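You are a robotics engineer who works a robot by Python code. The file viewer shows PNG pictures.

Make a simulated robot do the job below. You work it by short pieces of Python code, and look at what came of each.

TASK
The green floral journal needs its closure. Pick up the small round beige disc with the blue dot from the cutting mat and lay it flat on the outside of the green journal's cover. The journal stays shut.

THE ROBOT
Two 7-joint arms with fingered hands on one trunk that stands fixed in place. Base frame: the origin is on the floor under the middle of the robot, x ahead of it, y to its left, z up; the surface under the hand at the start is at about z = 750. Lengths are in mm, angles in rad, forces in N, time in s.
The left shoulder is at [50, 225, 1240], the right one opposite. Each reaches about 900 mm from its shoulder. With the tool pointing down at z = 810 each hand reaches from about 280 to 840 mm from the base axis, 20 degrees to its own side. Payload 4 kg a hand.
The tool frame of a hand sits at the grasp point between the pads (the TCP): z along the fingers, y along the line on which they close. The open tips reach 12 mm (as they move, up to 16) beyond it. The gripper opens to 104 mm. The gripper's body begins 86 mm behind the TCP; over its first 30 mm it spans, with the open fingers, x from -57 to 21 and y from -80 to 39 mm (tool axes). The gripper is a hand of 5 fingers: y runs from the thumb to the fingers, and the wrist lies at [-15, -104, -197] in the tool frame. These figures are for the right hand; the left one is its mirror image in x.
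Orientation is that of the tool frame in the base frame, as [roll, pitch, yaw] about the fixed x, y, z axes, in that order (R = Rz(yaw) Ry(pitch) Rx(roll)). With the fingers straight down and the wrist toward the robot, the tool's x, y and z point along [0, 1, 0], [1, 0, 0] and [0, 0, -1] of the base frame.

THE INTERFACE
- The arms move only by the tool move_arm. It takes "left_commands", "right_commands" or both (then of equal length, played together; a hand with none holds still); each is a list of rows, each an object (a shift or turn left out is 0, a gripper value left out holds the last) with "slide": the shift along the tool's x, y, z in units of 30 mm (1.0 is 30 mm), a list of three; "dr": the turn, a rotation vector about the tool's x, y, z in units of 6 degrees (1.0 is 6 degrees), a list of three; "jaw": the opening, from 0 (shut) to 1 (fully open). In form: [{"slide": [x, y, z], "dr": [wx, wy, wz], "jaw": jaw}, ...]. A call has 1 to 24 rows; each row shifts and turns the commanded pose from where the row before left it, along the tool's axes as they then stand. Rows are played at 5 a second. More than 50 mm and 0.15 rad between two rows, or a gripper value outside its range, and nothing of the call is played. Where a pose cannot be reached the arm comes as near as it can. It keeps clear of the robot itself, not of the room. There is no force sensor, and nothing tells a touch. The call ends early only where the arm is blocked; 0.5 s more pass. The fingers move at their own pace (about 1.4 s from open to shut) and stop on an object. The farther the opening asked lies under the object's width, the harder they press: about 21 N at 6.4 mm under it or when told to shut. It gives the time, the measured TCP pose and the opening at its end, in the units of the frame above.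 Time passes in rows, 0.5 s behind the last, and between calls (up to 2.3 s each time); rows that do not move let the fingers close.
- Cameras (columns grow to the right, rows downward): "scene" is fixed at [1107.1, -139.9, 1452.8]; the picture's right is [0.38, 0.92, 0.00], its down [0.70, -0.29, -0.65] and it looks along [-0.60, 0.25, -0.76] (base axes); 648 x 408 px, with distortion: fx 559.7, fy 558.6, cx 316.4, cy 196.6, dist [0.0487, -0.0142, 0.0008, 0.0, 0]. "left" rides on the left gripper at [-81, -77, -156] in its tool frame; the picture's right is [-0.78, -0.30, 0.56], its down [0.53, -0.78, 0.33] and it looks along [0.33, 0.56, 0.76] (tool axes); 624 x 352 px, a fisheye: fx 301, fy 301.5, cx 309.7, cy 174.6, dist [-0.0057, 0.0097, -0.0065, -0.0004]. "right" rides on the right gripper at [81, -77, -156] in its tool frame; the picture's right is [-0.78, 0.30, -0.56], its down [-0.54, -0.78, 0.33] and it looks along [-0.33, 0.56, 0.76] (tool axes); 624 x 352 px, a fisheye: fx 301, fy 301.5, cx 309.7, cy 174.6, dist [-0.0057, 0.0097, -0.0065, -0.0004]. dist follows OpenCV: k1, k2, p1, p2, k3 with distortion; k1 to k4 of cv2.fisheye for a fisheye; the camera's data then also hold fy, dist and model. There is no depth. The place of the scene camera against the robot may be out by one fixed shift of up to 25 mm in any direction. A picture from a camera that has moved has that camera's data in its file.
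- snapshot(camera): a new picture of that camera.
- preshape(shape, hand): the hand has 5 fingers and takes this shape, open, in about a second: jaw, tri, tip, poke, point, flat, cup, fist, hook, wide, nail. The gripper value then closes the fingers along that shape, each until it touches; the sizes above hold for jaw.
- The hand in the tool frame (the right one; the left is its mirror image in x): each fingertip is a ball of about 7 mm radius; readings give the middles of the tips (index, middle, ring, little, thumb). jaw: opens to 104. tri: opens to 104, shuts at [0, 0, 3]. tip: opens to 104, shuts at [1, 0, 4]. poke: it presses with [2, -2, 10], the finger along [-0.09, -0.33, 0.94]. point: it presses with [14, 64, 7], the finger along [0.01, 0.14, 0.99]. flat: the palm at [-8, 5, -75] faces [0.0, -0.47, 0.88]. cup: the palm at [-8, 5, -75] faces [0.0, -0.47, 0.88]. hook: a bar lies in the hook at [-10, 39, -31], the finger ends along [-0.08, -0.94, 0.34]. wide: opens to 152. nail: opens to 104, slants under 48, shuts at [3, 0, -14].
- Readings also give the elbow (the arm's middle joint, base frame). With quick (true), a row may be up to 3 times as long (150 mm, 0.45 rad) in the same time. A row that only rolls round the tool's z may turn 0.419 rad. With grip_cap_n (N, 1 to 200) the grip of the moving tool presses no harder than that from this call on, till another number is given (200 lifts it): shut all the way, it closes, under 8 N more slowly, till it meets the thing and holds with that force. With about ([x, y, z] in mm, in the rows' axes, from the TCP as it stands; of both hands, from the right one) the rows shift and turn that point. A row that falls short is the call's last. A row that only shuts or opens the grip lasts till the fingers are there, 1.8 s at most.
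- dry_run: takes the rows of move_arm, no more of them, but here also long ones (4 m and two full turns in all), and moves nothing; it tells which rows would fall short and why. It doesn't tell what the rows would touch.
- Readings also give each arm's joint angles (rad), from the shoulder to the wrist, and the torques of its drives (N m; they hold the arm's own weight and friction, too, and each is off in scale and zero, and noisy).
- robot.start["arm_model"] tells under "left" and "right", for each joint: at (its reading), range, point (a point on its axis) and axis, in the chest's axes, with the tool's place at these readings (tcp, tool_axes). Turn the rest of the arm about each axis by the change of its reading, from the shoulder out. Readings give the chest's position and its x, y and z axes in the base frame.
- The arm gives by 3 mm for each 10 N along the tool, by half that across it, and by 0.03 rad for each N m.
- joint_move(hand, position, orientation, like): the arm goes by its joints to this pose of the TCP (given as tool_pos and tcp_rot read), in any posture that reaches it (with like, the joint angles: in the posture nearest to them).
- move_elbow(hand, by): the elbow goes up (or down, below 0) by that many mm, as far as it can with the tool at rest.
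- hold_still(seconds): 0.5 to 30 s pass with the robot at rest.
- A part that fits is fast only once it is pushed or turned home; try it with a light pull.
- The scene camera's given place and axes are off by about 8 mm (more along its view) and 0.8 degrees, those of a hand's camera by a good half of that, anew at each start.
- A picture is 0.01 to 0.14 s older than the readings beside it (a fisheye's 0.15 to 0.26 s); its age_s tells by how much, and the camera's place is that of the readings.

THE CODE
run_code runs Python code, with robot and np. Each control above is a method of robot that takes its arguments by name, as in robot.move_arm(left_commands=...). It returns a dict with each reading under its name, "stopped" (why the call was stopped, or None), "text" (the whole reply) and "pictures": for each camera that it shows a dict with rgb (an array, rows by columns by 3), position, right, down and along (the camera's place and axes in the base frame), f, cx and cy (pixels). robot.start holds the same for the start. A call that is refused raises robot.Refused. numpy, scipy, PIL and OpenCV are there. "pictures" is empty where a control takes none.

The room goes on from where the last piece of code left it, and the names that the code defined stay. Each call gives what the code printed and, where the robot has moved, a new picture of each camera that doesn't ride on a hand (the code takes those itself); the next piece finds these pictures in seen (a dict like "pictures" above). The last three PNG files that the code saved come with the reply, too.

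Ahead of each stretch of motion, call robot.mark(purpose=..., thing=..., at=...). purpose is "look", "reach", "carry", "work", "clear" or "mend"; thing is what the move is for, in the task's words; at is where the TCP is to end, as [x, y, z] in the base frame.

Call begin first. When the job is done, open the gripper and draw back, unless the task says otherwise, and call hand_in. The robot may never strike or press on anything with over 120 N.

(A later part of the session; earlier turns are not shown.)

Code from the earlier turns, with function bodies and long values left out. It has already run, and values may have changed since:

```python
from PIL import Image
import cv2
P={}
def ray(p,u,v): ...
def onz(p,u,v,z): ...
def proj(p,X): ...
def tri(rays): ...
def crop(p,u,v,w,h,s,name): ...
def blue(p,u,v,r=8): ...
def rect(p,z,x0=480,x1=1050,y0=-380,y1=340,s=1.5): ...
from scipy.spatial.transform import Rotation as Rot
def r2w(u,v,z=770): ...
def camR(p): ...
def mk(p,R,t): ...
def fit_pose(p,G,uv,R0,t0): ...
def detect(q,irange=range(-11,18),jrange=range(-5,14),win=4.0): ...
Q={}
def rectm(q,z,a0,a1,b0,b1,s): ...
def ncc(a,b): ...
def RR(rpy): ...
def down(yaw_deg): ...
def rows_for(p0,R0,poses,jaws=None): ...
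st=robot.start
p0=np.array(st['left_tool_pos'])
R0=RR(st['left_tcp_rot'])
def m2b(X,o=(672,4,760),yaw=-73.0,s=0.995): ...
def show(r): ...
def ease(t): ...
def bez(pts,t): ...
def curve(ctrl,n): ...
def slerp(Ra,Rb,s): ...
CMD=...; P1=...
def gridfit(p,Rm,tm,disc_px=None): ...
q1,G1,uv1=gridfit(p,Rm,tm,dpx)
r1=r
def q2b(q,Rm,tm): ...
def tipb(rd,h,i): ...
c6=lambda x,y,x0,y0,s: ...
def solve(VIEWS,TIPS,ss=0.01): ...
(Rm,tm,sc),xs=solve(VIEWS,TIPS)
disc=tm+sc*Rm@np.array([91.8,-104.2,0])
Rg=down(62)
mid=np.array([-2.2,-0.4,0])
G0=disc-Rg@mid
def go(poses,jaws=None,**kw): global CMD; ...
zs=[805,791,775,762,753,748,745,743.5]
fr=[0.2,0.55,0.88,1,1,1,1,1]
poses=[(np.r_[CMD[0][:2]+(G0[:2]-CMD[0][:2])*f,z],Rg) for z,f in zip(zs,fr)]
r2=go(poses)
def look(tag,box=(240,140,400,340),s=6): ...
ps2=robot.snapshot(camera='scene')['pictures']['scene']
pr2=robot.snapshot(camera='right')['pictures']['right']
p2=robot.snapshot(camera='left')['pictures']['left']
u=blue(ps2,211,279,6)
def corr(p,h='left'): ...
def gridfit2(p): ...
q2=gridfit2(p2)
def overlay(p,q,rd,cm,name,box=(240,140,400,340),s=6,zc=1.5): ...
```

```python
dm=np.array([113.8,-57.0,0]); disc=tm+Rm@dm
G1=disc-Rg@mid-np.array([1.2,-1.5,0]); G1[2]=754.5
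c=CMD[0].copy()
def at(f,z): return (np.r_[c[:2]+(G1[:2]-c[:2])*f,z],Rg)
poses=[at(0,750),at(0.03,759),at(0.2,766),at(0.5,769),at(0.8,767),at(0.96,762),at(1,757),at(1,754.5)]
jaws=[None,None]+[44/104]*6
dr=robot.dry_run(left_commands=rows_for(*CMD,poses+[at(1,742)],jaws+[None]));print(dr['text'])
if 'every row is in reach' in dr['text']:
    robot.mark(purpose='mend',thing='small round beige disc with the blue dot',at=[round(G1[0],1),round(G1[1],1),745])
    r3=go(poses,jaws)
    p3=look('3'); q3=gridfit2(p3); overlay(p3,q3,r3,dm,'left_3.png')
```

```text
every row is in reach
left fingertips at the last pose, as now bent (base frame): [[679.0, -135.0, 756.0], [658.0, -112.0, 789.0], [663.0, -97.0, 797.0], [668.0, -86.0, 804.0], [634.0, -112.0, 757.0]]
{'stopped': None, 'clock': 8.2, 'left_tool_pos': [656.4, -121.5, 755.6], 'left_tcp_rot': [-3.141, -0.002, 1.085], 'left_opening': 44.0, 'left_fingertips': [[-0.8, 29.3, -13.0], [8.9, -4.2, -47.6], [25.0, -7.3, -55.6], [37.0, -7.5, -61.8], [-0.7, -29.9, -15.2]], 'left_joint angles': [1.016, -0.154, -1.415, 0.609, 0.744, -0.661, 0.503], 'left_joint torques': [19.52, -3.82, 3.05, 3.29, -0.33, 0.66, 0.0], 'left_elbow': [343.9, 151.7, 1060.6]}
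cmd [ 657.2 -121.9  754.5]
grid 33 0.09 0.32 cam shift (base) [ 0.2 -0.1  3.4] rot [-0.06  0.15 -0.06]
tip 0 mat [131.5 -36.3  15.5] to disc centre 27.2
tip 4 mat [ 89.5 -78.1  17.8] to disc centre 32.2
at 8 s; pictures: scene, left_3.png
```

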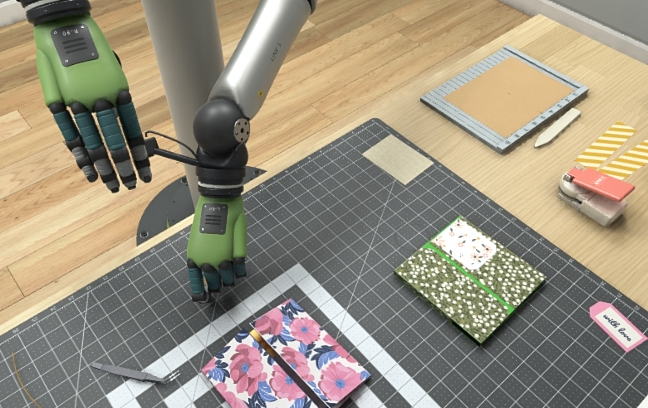

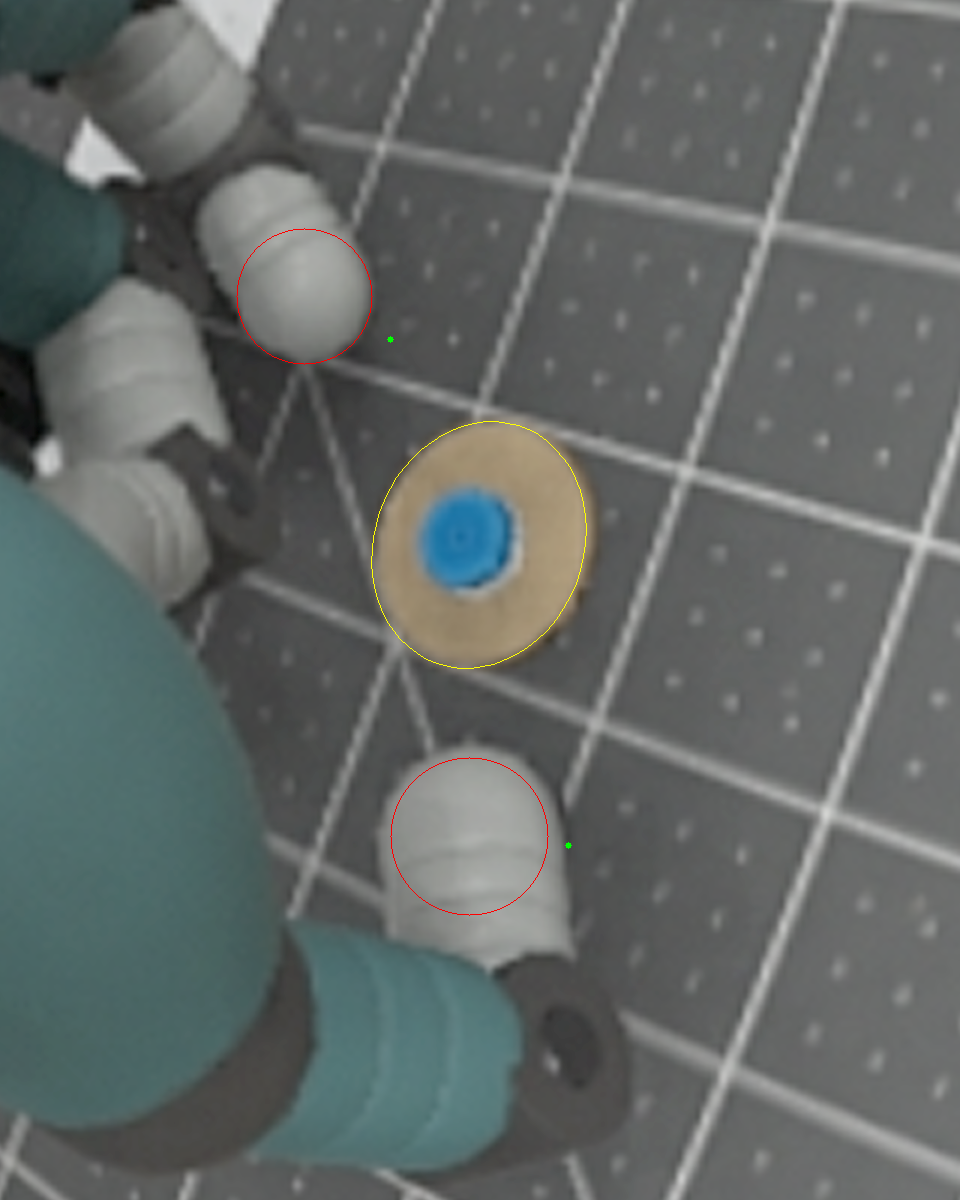

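```python
p3=look('3'); print(p3['position'],p3['age_s']); q3=gridfit2(p3)
def disc_in(p,q,guess):
    im=rectm(dict(q,rgb=p['rgb']),1.2,guess[0]-20,guess[0]+20,guess[1]-20,guess[1]+20,10).astype(float)
    m=((im[...,0]-im[...,2])>22).astype(np.uint8)
    cs,_=cv2.findContours(m,cv2.RETR_EXTERNAL,cv2.CHAIN_APPROX_NONE); k=max(cs,key=len)
    (x,y),(w,h),an=cv2.fitEllipse(k); return np.array([guess[0]-20+x/10,guess[1]+20-y/10,0]),w/10,h/10
dd=disc_in(p3,q3,dm);print(dd); dm=dd[0]
overlay(p3,q3,r3,dm,'left_3.png')
# tool pose from the picture's own camera data (nominal mount from the start)
Tc_R=R0.T@camR(P['left']); Tc_t=R0.T@(P['left']['position']-p0)
def tool_from(p):
    R=camR(p)@Tc_R.T; return p['position']-R@Tc_t,R
def tool_grid(q):
    m=xs[5:11]; Rc=Rm@camR(q)@Rot.from_rotvec(np.radians(m[3:])).as_matrix().T; pos=tm+Rm@q['position']-Rc@m[:3]
    R=Rc@Tc_R.T; return pos-R@Tc_t,R
for nm,(pp,qq) in {'1':(P1['left'],q1),'2':(p2,q2),'3':(p3,q3)}.items():
    a,Ra=tool_from(pp); b,Rb=tool_grid(qq); print(nm,a.round(1),b.round(1),Rot.from_matrix(Ra).as_euler('xyz').round(4),Rot.from_matrix(Rb).as_euler('xyz').round(4))
b,Rb=tool_grid(q3); disc=tm+Rm@dm; print('disc',disc,'in tool',Rb.T@(disc-b))
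```

```text
[ 551.5 -157.8  909.1] 0.228
grid 33 0.09 0.33 cam shift (base) [ 0.2 -0.1  3.4] rot [-0.06  0.15 -0.06]
(array([114.1579895 , -57.56635437,   0.        ]), 25.372842407226564, 26.003302001953124)
tip 0 mat [131.5 -36.3  15.5] to disc centre 27.4
tip 4 mat [ 89.5 -78.1  17.8] to disc centre 32.1
1 [ 600.9 -112.8  814.1] [ 600.8 -112.6  814. ] [ 3.1384e+00 -1.6000e-03  1.0819e+00] [ 3.1382e+00 -2.1000e-03  1.0805e+00]
2 [ 605.  -118.1  747.5] [ 606.  -118.9  747.4] [ 3.1363e+00 -1.5000e-03  1.0825e+00] [ 3.1385e+00 -1.1000e-03  1.0852e+00]
3 [ 656.8 -123.1  753.5] [ 656.8 -123.   756.8] [3.1395e+00 8.0000e-04 1.0850e+00] [-3.1412e+00 -3.0000e-04  1.0839e+00]
disc [ 656.53328473 -125.63778678  753.05637354] in tool [-2.47078784  1.03052734  3.72189686]
at 8 s; pictures: left_3.png
```

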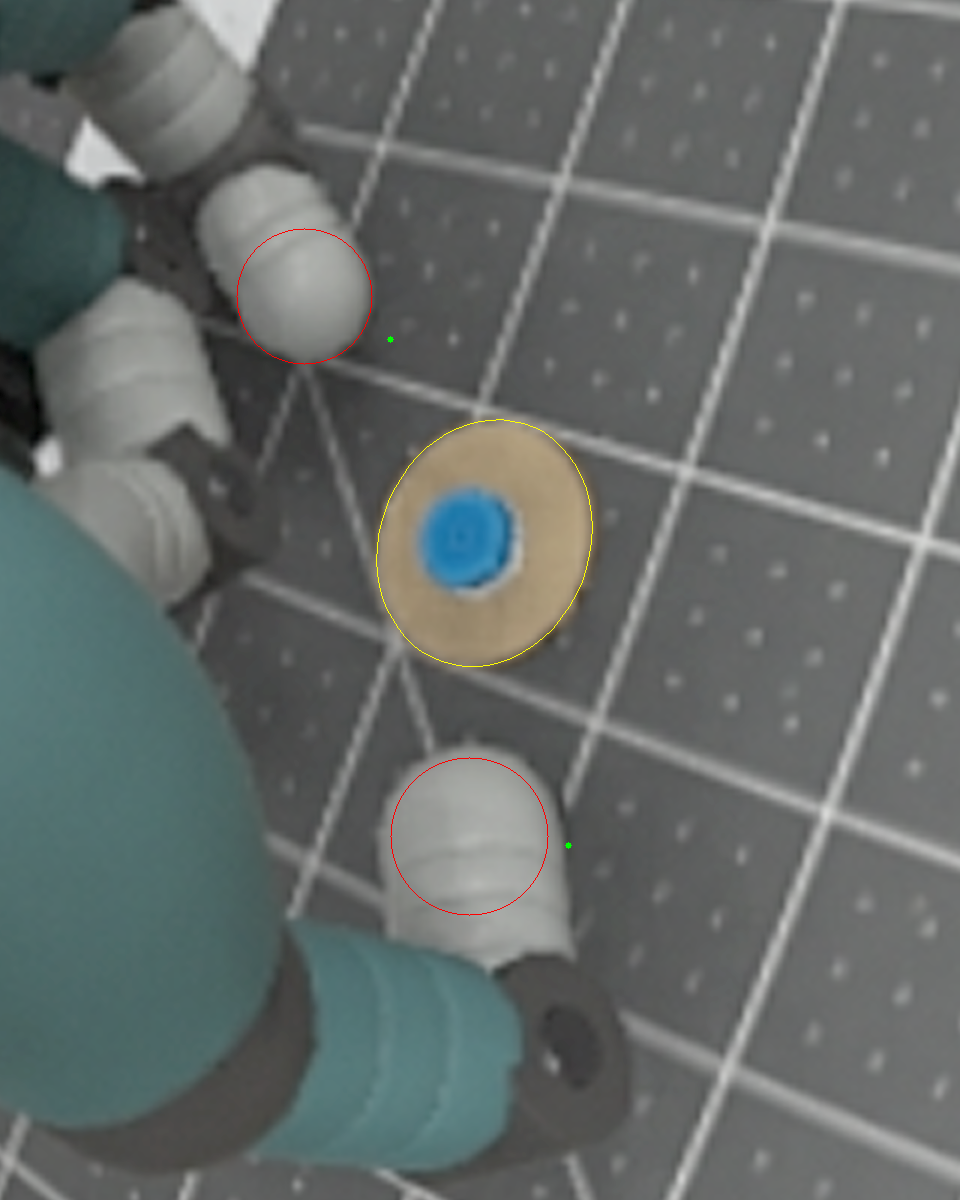

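```python
ti=onz(q2,*c6(315,322,240*6,140*6,6),7.0); tt=onz(q2,*c6(468,788,240*6,140*6,6),8.0)
print(ti,tt,np.linalg.norm(ti-tt),'to old disc',np.linalg.norm(ti[:2]-[91.8,-104.2]),np.linalg.norm(tt[:2]-[91.8,-104.2]))
mc=camR(q2).T@((ti+tt)/2-q2['position'])
m3=q3['position']+camR(q3)@mc
print('pinch mid now (mat)',m3,'disc',dm,'disc-mid in tool',Rg.T@Rm@(dm-m3))
print('old offset in tool',Rg.T@Rm@(np.array([91.8,-104.2,0])-(ti+tt)/2))
# mount against the TCP readings
for nm,rd,q in (('0',st,Q['left']),('1',r1,q1),('2',r2,q2),('3',r3,q3)):
    Rt=RR(rd['left_tcp_rot']); print(nm,(Rt.T@(tm+Rm@q['position']-rd['left_tool_pos'])).round(1), (Rt.T@(tm+Rm@(q['position']+camR(q)@mc)-rd['left_tool_pos'])).round(1))
```

```text
[110.16468231 -86.94624043   7.        ] [  74.36111142 -123.45731989    8.        ] 51.14640371126376 to old disc 25.198289146400874 25.97997698966518
pinch mid now (mat) [111.22169536 -57.85505823  16.88429067] disc [114.1579895  -57.56635437   0.        ] disc-mid in tool [-1.86342126  2.28753894 16.88429067]
old offset in tool [1.03712829 0.37709668 7.5       ]
0 [ -74.6  -70.5 -149.5] [ -0.8  -1.  -13.3]
1 [ -75.   -70.7 -150.6] [ -1.5  -0.5 -14.6]
2 [ -76.   -72.  -150.9] [ -2.1  -2.6 -14.7]
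3 [ -75.3  -69.9 -150.6] [ -1.7  -0.2 -14.3]
at 8 s; pictures: none, as the robot has not moved
```

```python
c=CMD[0].copy(); G1=c+Rg@np.array([-0.9,2.2,0])
poses=[at(0.6,753),at(1,751),at(1,749),at(1,747.2),at(1,745.6),at(1,744.4),at(1,743.6)]
robot.mark(purpose='reach',thing='small round beige disc with the blue dot',at=[round(G1[0],1),round(G1[1],1),745])
r4=go(poses)
p4=look('4'); q4=gridfit2(p4); overlay(p4,q4,r4,dm,'left_4.png')
m4=q4['position']+camR(q4)@mc
print('mid',m4)
try:
    dd=disc_in(p4,q4,dm);print(dd,'disc-mid in tool',Rg.T@Rm@(dd[0]-m4))
except Exception as e: print(e)
```

```text
{'stopped': None, 'clock': 9.8, 'left_tool_pos': [658.8, -125.1, 745.0], 'left_tcp_rot': [3.138, -0.001, 1.08], 'left_opening': 44.2, 'left_fingertips': [[-1.2, 28.9, -13.4], [8.9, -4.2, -47.6], [25.0, -7.3, -55.6], [37.0, -7.5, -61.8], [-0.7, -29.9, -15.2]], 'left_joint angles': [1.009, -0.192, -1.408, 0.531, 0.759, -0.623, 0.463], 'left_joint torques': [15.81, -4.25, 2.01, 2.36, -0.07, 0.17, -0.01], 'left_elbow': [337.6, 138.0, 1064.1]}
cmd [ 658.7 -123.7  743.6]
grid 32 0.1 0.31 cam shift (base) [ 0.1 -0.   0.3] rot [ 0.03 -0.06  0.04]
tip 0 mat [135.7 -35.8   5.4] to disc centre 30.6
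tip 4 mat [ 93.5 -76.8   7. ] to disc centre 28.2
mid [114.69352163 -57.67195446   7.62271177]
(array([114.24356995, -57.62761536,   0.        ]), 25.319068908691406, 25.832644653320312) disc-mid in tool [ 0.34842035 -0.28814186  7.62271177]
at 10 s; pictures: scene, left_4.png
```

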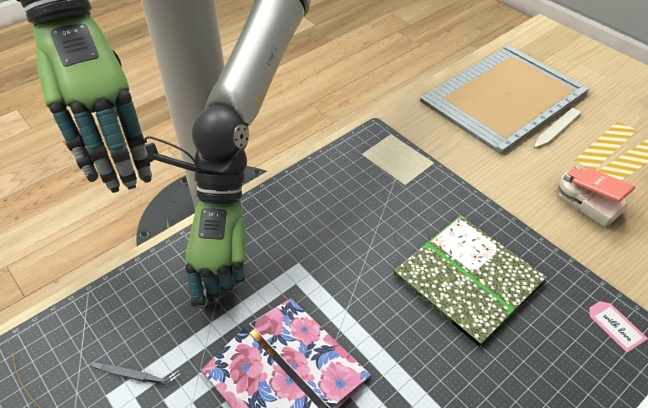

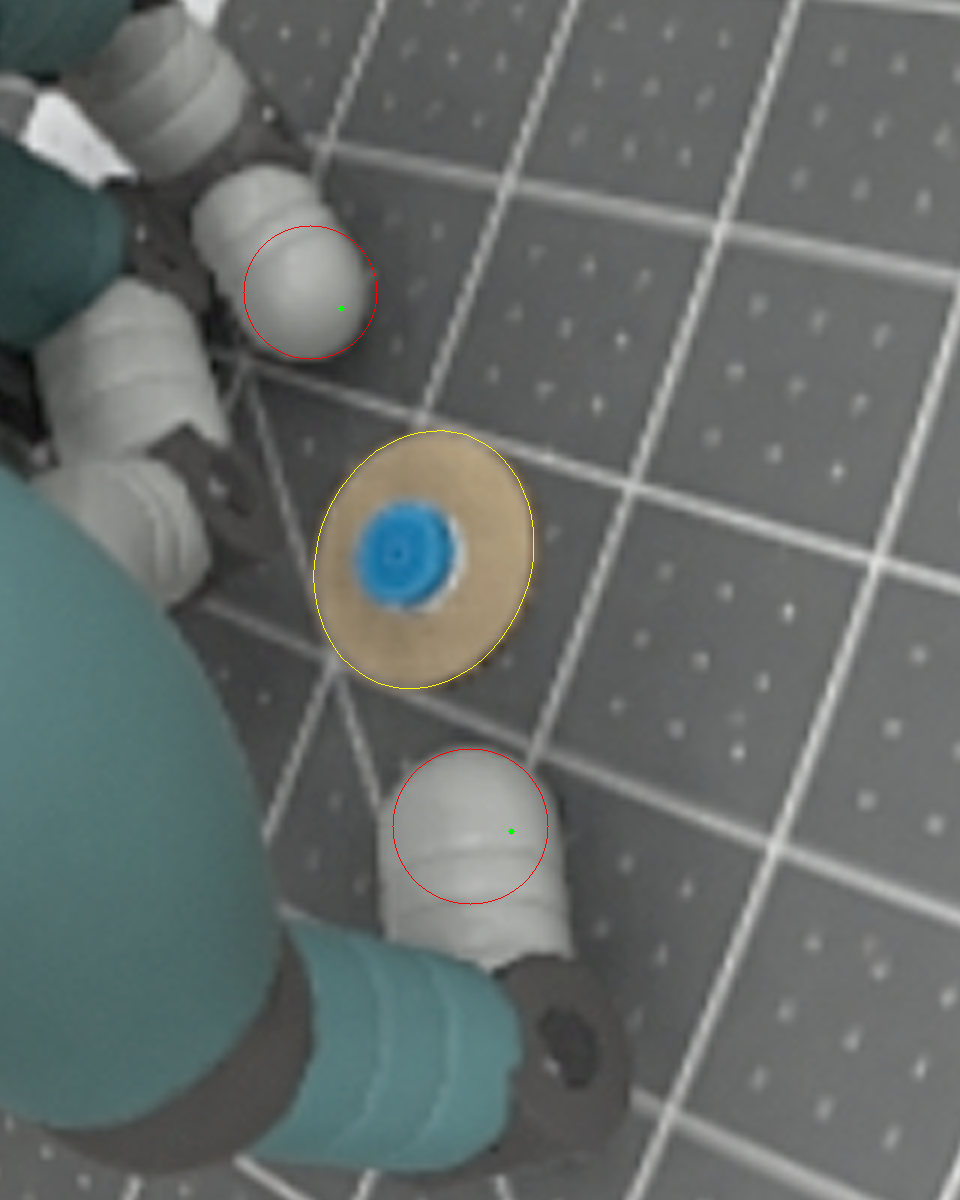

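```python
r5=robot.move_arm(left_commands=[{'jaw':0.0}],grip_cap_n=5); show(r5)
p5=look('5'); q5=gridfit2(p5); overlay(p5,q5,r5,dm,'left_5.png')
```

```text
{'stopped': None, 'clock': 10.5, 'left_tool_pos': [658.7, -125.6, 744.7], 'left_tcp_rot': [3.137, 0.0, 1.08], 'left_opening': 34.9, 'left_fingertips': [[-2.4, 22.6, -13.9], [8.9, -4.2, -47.6], [25.0, -7.3, -55.6], [37.0, -7.5, -61.8], [-1.3, -25.4, -15.3]], 'left_joint angles': [1.009, -0.194, -1.408, 0.529, 0.759, -0.621, 0.463], 'left_joint torques': [16.33, -4.87, 2.74, 2.15, -0.05, -0.04, -0.08], 'left_elbow': [337.1, 138.9, 1061.4]}
grid 32 0.1 0.29 cam shift (base) [ 0.1 -0.3  0.3] rot [ 0.02 -0.04  0.03]
tip 0 mat [132.5 -41.4   5.6] to disc centre 24.5
tip 4 mat [ 97.6 -74.3   6.8] to disc centre 23.6
at 11 s; pictures: scene, left_5.png
```

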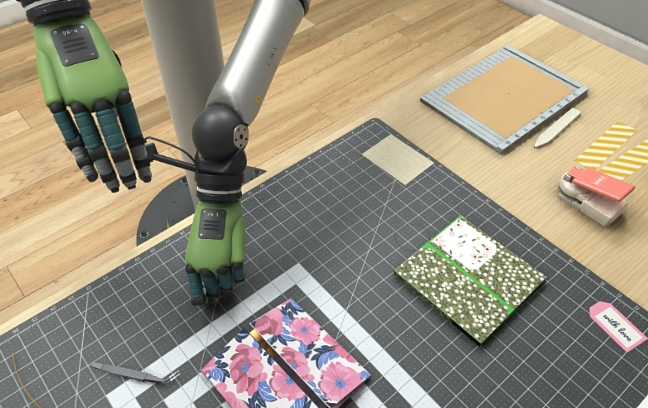

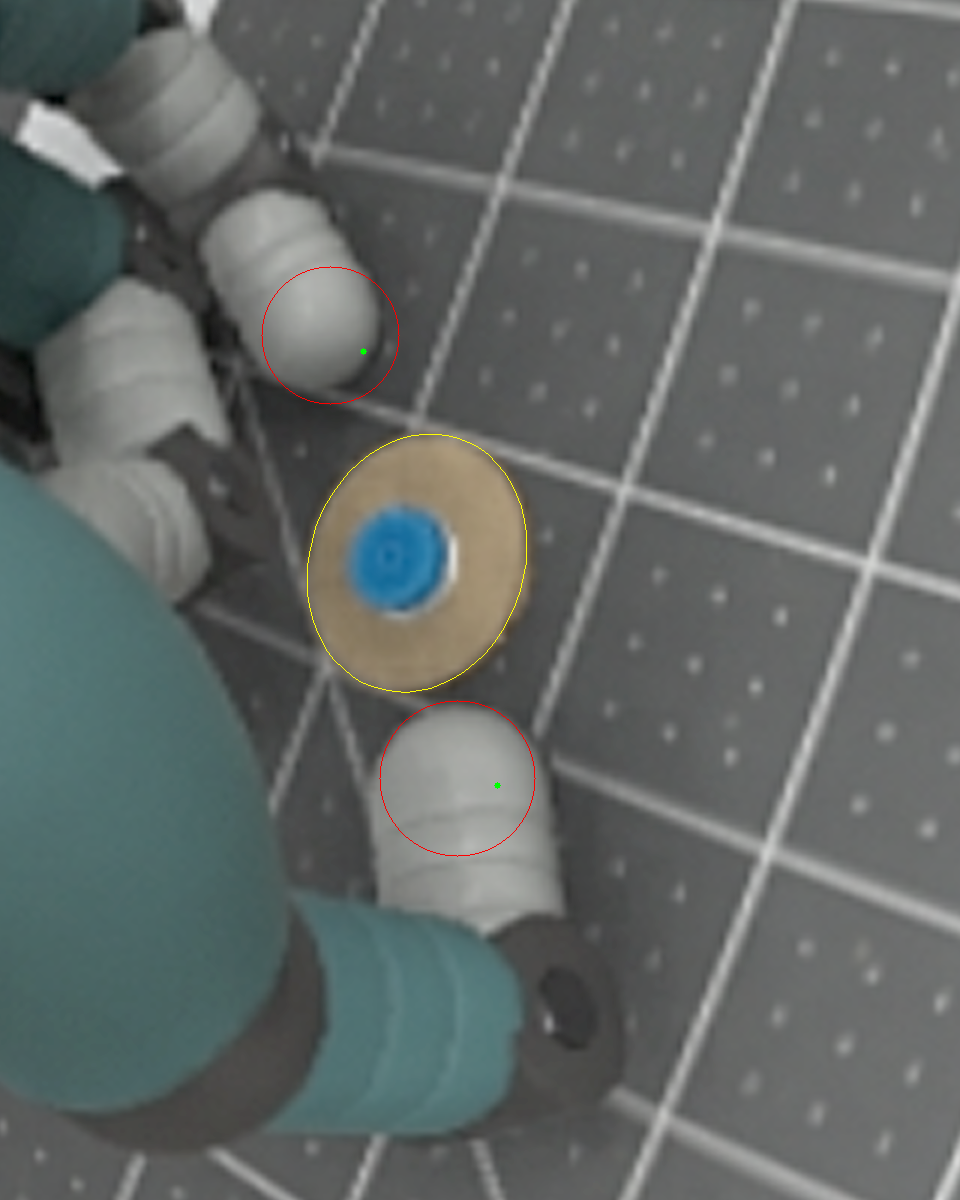

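```python
r6=robot.hold_still(seconds=0.5); show(r6)
p6=look('6'); q6=gridfit2(p6); overlay(p6,q6,r6,dm,'left_6.png')
```

```text
{'stopped': None, 'clock': 11.0, 'left_tool_pos': [658.1, -124.4, 745.3], 'left_tcp_rot': [3.138, 0.0, 1.08], 'left_opening': 25.1, 'left_fingertips': [[-2.8, 17.8, -14.2], [8.9, -4.2, -47.6], [25.0, -7.3, -55.6], [37.0, -7.5, -61.8], [-2.0, -21.4, -14.9]], 'left_joint angles': [1.007, -0.194, -1.408, 0.529, 0.759, -0.621, 0.461], 'left_joint torques': [16.97, -4.44, 2.72, 2.68, 0.11, 0.07, -0.14], 'left_elbow': [339.1, 139.4, 1059.8]}
grid 32 0.11 0.3 cam shift (base) [-0.7 -0.9  1.1] rot [-0.03  0.05  0.04]
tip 0 mat [128.  -45.2   6.5] to disc centre 18.6
tip 4 mat [ 99.6 -72.2   7.1] to disc centre 20.7
at 11 s; pictures: scene, left_6.png
```

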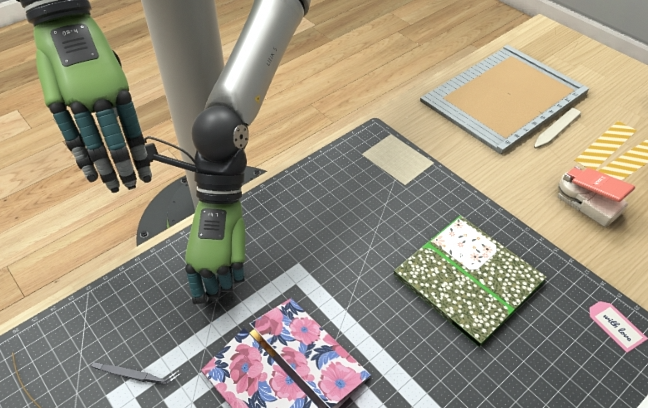

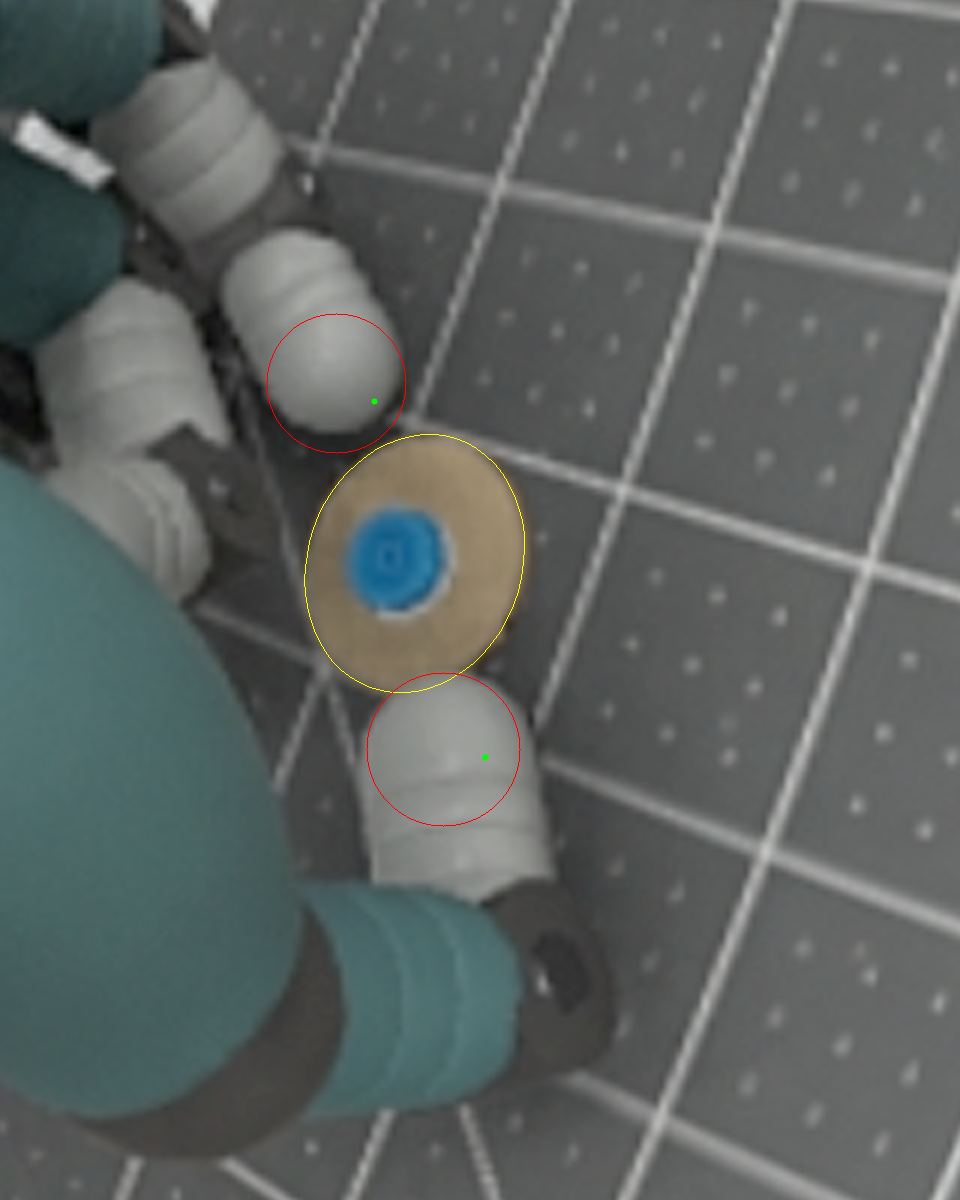

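```python
r7=robot.hold_still(seconds=0.8); show(r7)
p7=look('7'); q7=gridfit2(p7); overlay(p7,q7,r7,dm,'left_7.png')
```

```text
{'stopped': None, 'clock': 11.8, 'left_tool_pos': [659.2, -125.3, 746.1], 'left_tcp_rot': [3.138, 0.0, 1.08], 'left_opening': 19.9, 'left_fingertips': [[-2.8, 17.8, -14.2], [8.8, -3.3, -50.6], [25.6, -6.6, -59.0], [36.1, -7.6, -64.9], [-2.2, -18.9, -15.1]], 'left_joint angles': [1.009, -0.192, -1.408, 0.531, 0.759, -0.623, 0.463], 'left_joint torques': [16.54, -3.49, 2.7, 2.04, -0.07, 0.05, -0.09], 'left_elbow': [335.7, 142.2, 1063.1]}
grid 32 0.11 0.28 cam shift (base) [-0.2 -1.8 -0.2] rot [-0.07  0.02  0.07]
tip 0 mat [129.2 -44.4   7.3] to disc centre 20.0
tip 4 mat [102.7 -69.8   8.1] to disc centre 16.8
at 12 s; pictures: scene, left_7.png
```

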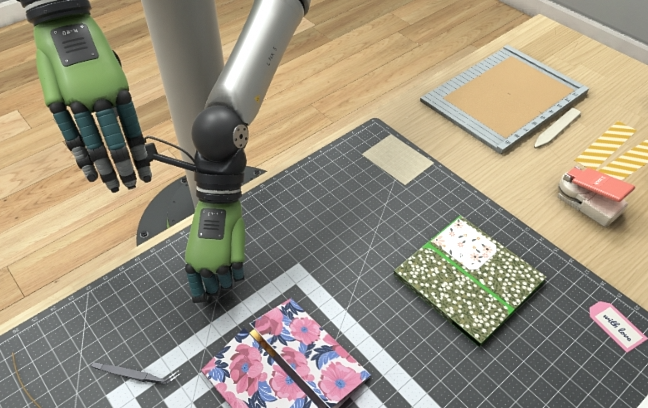

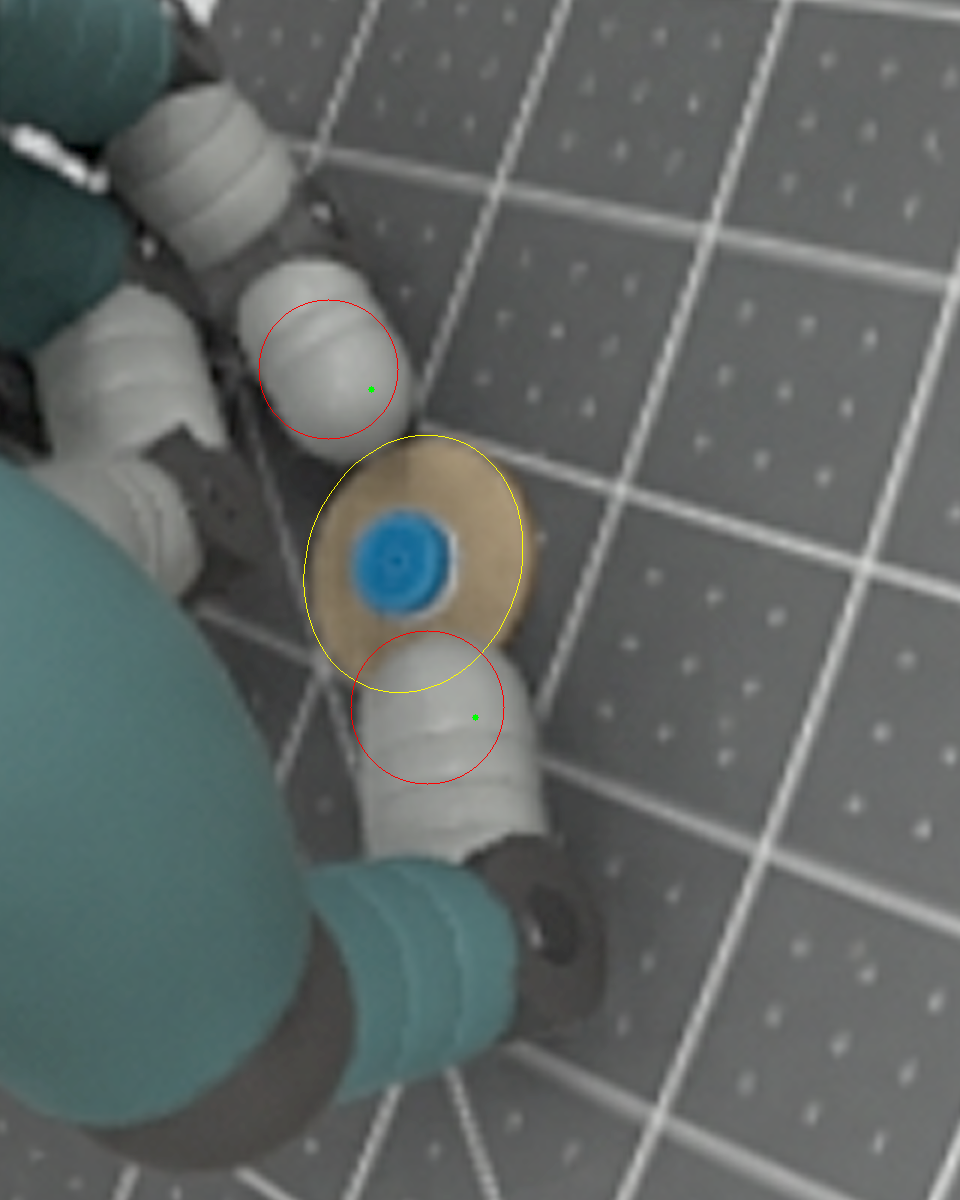

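```python
jm=np.array([-143,133,11.9]); J=tm+Rm@jm; print(J)
robot.mark(purpose='carry',thing='small round beige disc with the blue dot',at=[round(J[0],1),round(J[1],1),758])
c=CMD[0].copy()
poses=[(np.r_[c[:2],z],Rg) for z in (748,755,763,771,779)]
r8=go(poses)
p8=look('8')
```

```text
[762.43629395 176.40578561 764.95637354]
{'stopped': None, 'clock': 13.2, 'left_tool_pos': [659.3, -123.8, 779.0], 'left_tcp_rot': [3.14, -0.004, 1.083], 'left_opening': 19.5, 'left_fingertips': [[-3.3, 16.7, -12.7], [9.0, -3.5, -55.0], [24.7, -6.1, -61.3], [37.1, -7.2, -67.1], [-1.9, -19.0, -13.7]], 'left_joint angles': [1.038, -0.12, -1.398, 0.702, 0.723, -0.73, 0.532], 'left_joint torques': [19.91, -5.19, 4.75, 2.31, -0.13, 0.59, -0.06], 'left_elbow': [348.3, 163.4, 1070.2]}
cmd [ 658.7 -123.7  779. ]
at 13 s; pictures: scene, left_8.png
```

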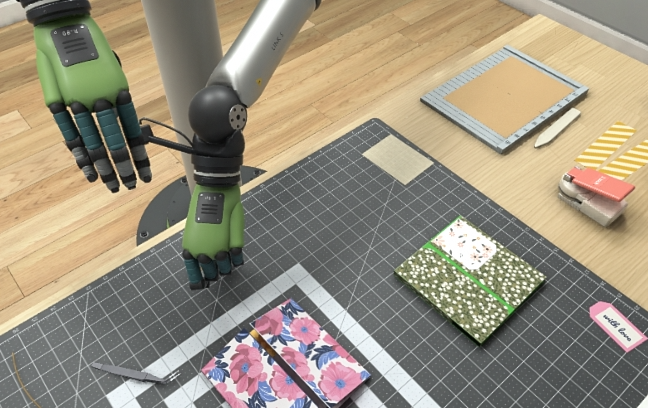

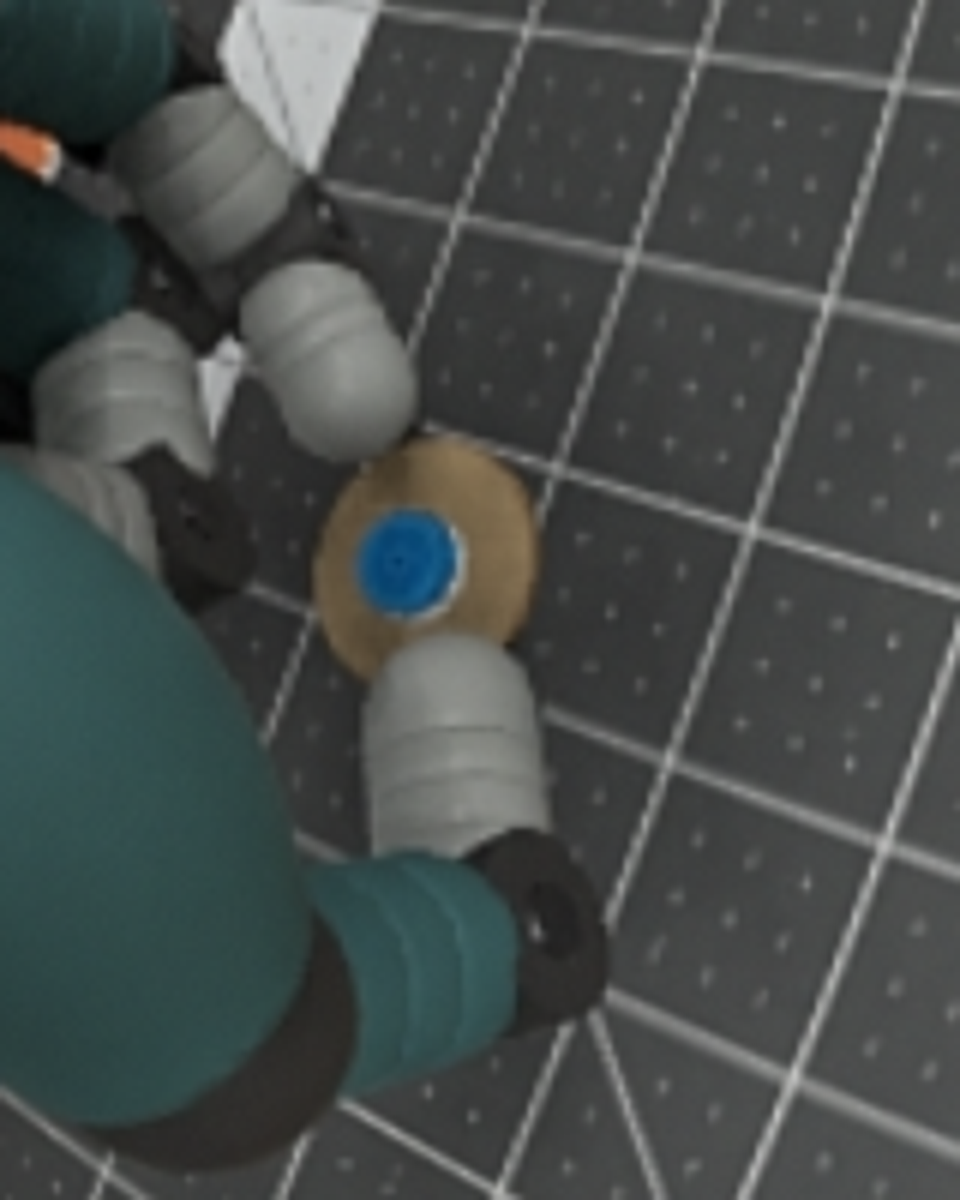

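```python
Rp=down(94)
T=J-Rp@np.array([-2.8,-1.0,0]); T[2]=769
c=CMD[0].copy()
pts,s=curve([c,[660,-100,825],[745,150,830],T],16)
poses=[(p,slerp(Rg,Rp,x)) for p,x in zip(pts,s)]
print(np.round(pts))
dr=robot.dry_run(left_commands=rows_for(*CMD,poses+[(np.r_[T[:2],755],Rp)]));print(dr['text'])
if 'every row is in reach' in dr['text']:
    robot.mark(purpose='carry',thing='small round beige disc with the blue dot',at=[round(T[0],1),round(T[1],1),758])
    r9=go(poses)
    p9=look('9',box=(150,60,470,352),s=4)
```

```text
[[ 659. -122.  782.]
 [ 661. -114.  789.]
 [ 664.  -99.  797.]
 [ 670.  -79.  803.]
 [ 678.  -55.  808.]
 [ 687.  -28.  812.]
 [ 696.    1.  814.]
 [ 706.   31.  814.]
 [ 717.   61.  813.]
 [ 727.   90.  809.]
 [ 737.  116.  804.]
 [ 746.  139.  798.]
 [ 753.  158.  789.]
 [ 759.  171.  780.]
 [ 762.  177.  772.]
 [ 763.  179.  769.]]
every row is in reach
left fingertips at the last pose, as now bent (base frame): [[780.0, 177.0, 768.0], [759.0, 188.0, 809.0], [756.0, 204.0, 816.0], [754.0, 215.0, 822.0], [745.0, 176.0, 769.0]]
{'stopped': None, 'clock': 16.8, 'left_tool_pos': [763.6, 179.7, 767.8], 'left_tcp_rot': [-3.138, -0.003, 1.638], 'left_opening': 19.5, 'left_fingertips': [[-3.3, 16.7, -12.7], [8.9, -4.8, -52.8], [24.7, -6.1, -61.3], [37.1, -7.2, -67.1], [-1.4, -18.5, -14.9]], 'left_joint angles': [1.087, 0.178, -1.316, 0.499, 0.815, -0.661, 0.625], 'left_joint torques': [21.64, -0.66, 3.37, 2.12, -0.33, 0.56, -0.01], 'left_elbow': [360.0, 268.4, 1079.3]}
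cmd [763.2 179.3 769. ]
at 17 s; pictures: scene, left_9.png
```

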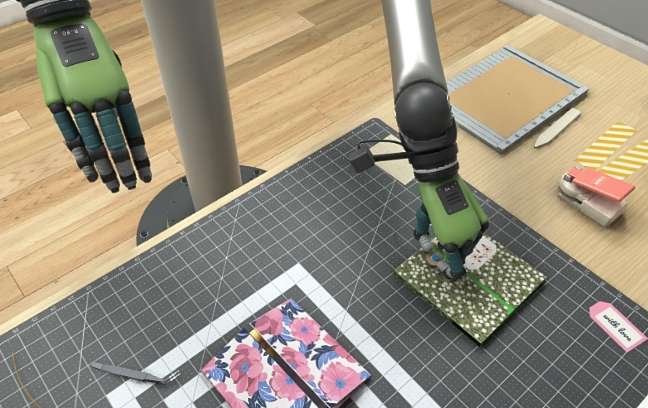

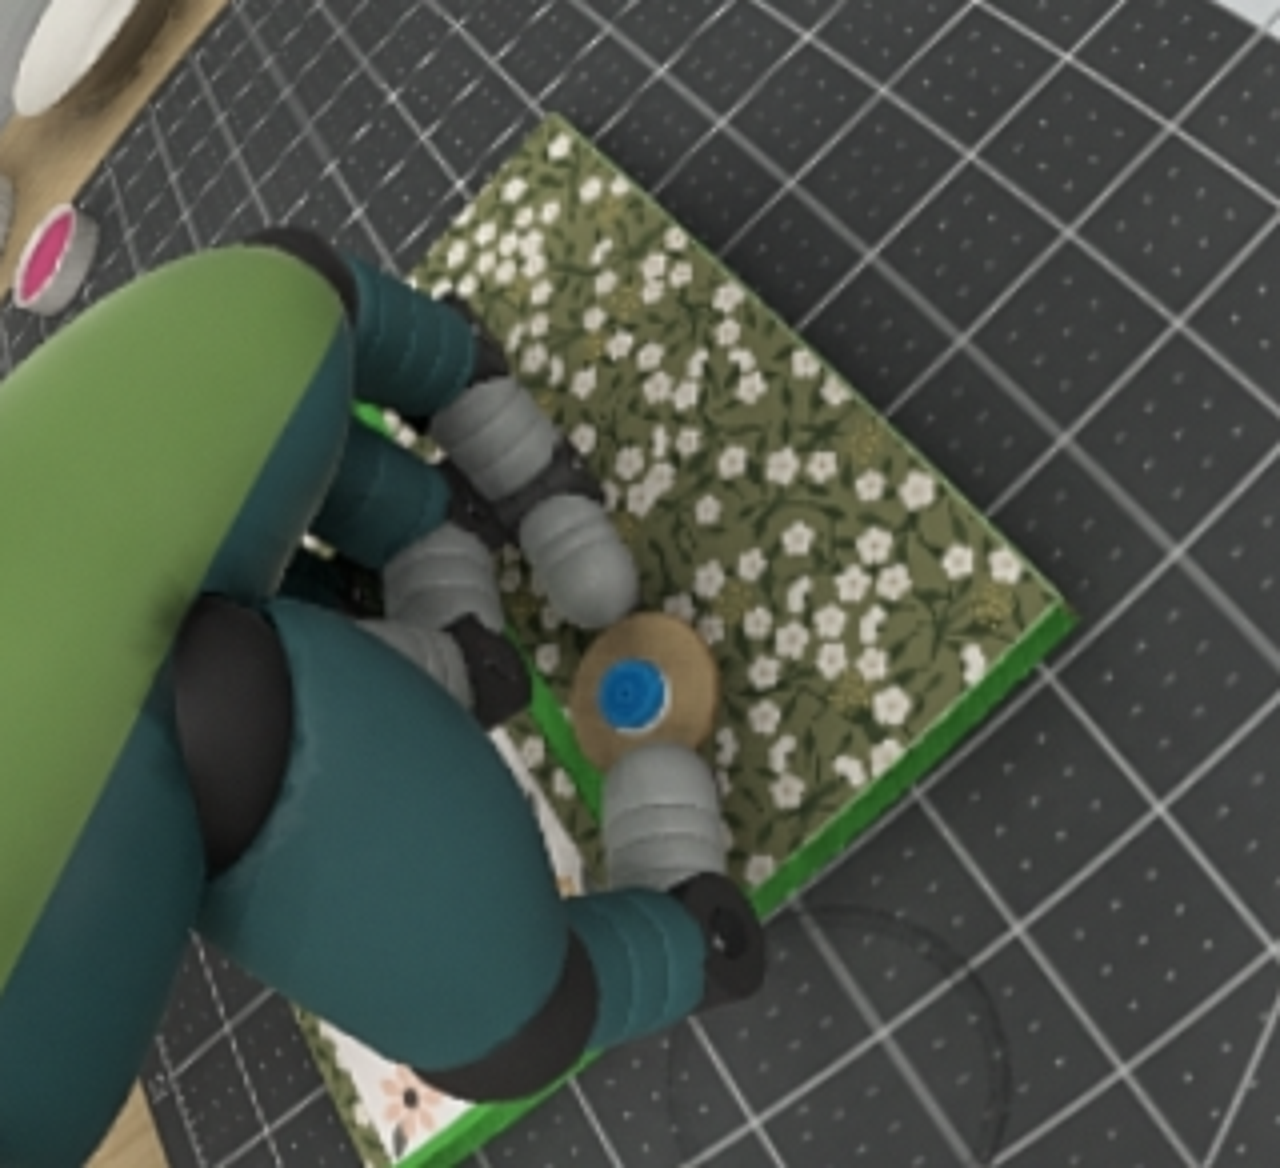

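```python
ps9=robot.snapshot(camera='scene')['pictures']['scene']
p9=robot.snapshot(camera='left')['pictures']['left']
q9=gridfit2(p9)
ul=blue(p9,308,233,12); us=blue(ps9,435,258,5)
X,e=tri([ray(q9,*ul),ray(Q['scene'],*us)]);print('dot (mat)',X,e)
print('pinch mid',q9['position']+camR(q9)@mc)
u7=blue(p7,307,233,12); X7=onz(q7,*u7,3.3); print('by grasp picture',q9['position']+camR(q9)@(camR(q7).T@(X7-q7['position'])))
im=rectm(Q['scene'],11.9,-280,-80,70,270,4).copy()
cv2.circle(im,(int((X[0]+280)*4),int((270-X[1])*4)),int(12.7*4),(255,0,0),2); Image.fromarray(im).save('t.png')
crop(ps9,450,260,45,40,10,'t2.png')
```

```text
grid 50 0.13 0.29 cam shift (base) [ 0.2 -0.5  2.5] rot [-0.18  0.    0.11]
dot (mat) [-145.74166258  132.14247302   25.65657462] [np.float64(0.1565839770621166), np.float64(0.15658397706212623)]
pinch mid [-144.82196609  132.63819151   30.47672099]
by grasp picture [-146.38061963  132.24475185   26.43583805]
at 17 s; pictures: t.png, t2.png
```

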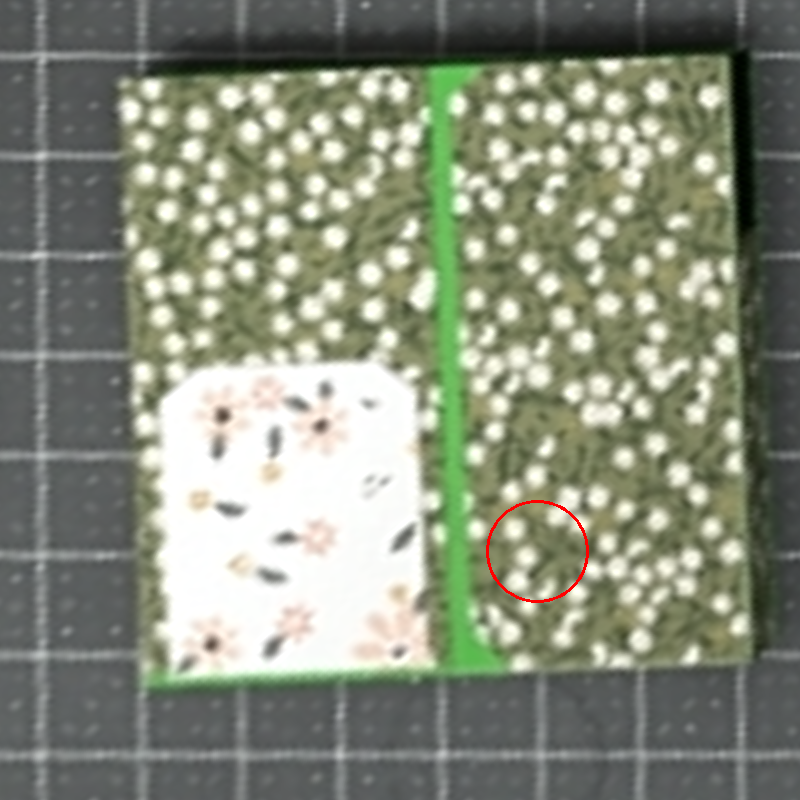

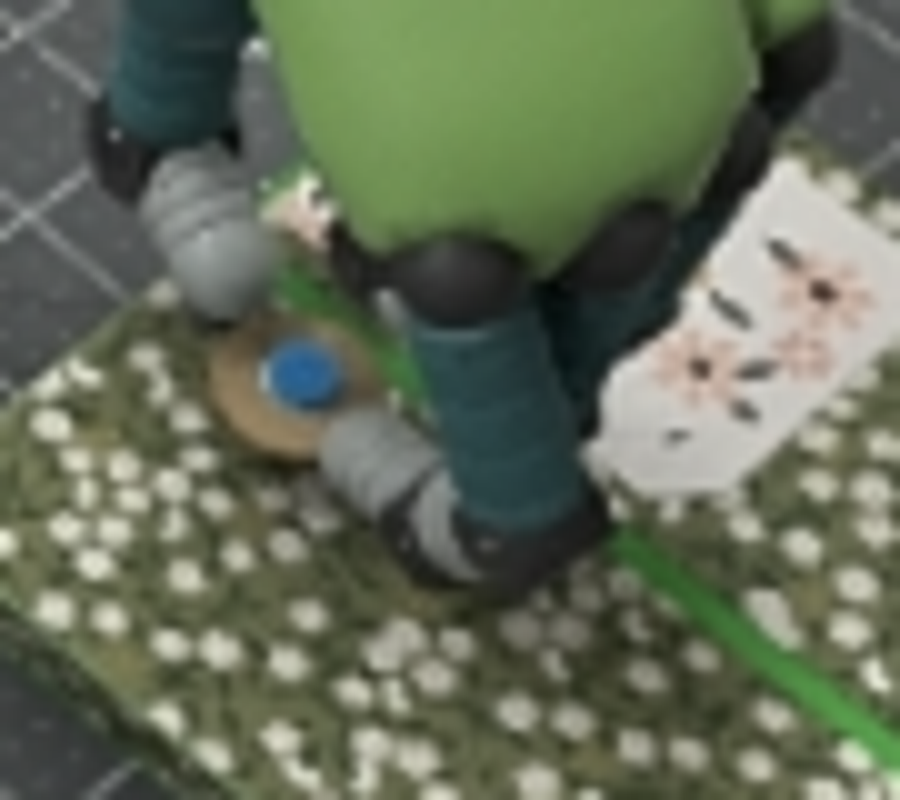

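```python
c=CMD[0].copy(); G1=c+Rm@np.array([7,0,0])
def at(f,z): return (np.r_[c[:2]+(G1[:2]-c[:2])*f,z],Rp)
poses=[at(0.35,767),at(0.8,764.5),at(1,762),at(1,760),at(1,758.6),at(1,757.6)]
dr=robot.dry_run(left_commands=rows_for(*CMD,poses));print(dr['text'])
if 'every row is in reach' in dr['text']:
    robot.mark(purpose='carry',thing='small round beige disc with the blue dot',at=[round(G1[0],1),round(G1[1],1),757.6])
    r10=go(poses)
    p10=look('10'); ps10=robot.snapshot(camera='scene')['pictures']['scene']
    q10=gridfit2(p10)
    ul=blue(p10,308,233,12); us=blue(ps10,432,265,6)
    X,e=tri([ray(q10,*ul),ray(Q['scene'],*us)]);print('dot (mat)',X,e)
    print('pinch mid',q10['position']+camR(q10)@mc)
    crop(ps10,450,260,45,40,10,'t2.png')
```

```text
every row is in reach
left fingertips at the last pose, as now bent (base frame): [[782.0, 170.0, 770.0], [761.0, 181.0, 810.0], [758.0, 197.0, 818.0], [756.0, 208.0, 824.0], [747.0, 169.0, 772.0]]
{'stopped': None, 'clock': 18.5, 'left_tool_pos': [765.2, 171.3, 758.4], 'left_tcp_rot': [-3.14, -0.001, 1.638], 'left_opening': 19.6, 'left_fingertips': [[-2.1, 16.1, -14.0], [8.9, -4.8, -52.8], [24.7, -6.1, -61.3], [37.1, -7.2, -67.1], [-3.6, -19.2, -15.3]], 'left_joint angles': [1.087, 0.105, -1.299, 0.368, 0.843, -0.613, 0.56], 'left_joint torques': [20.22, -0.02, 1.9, 1.53, -0.31, 0.47, -0.01], 'left_elbow': [360.4, 243.5, 1082.9]}
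cmd [765.3 172.6 757.6]
grid 49 0.13 0.3 cam shift (base) [ 0.7 -0.1  0.3] rot [-0.16  0.02  0.09]
dot (mat) [-137.249767    131.86838518   15.47823085] [np.float64(0.04410008878818494), np.float64(0.04410008878815325)]
pinch mid [-136.39942487  132.75421082   19.55095258]
at 18 s; pictures: scene, left_10.png, t2.png
```

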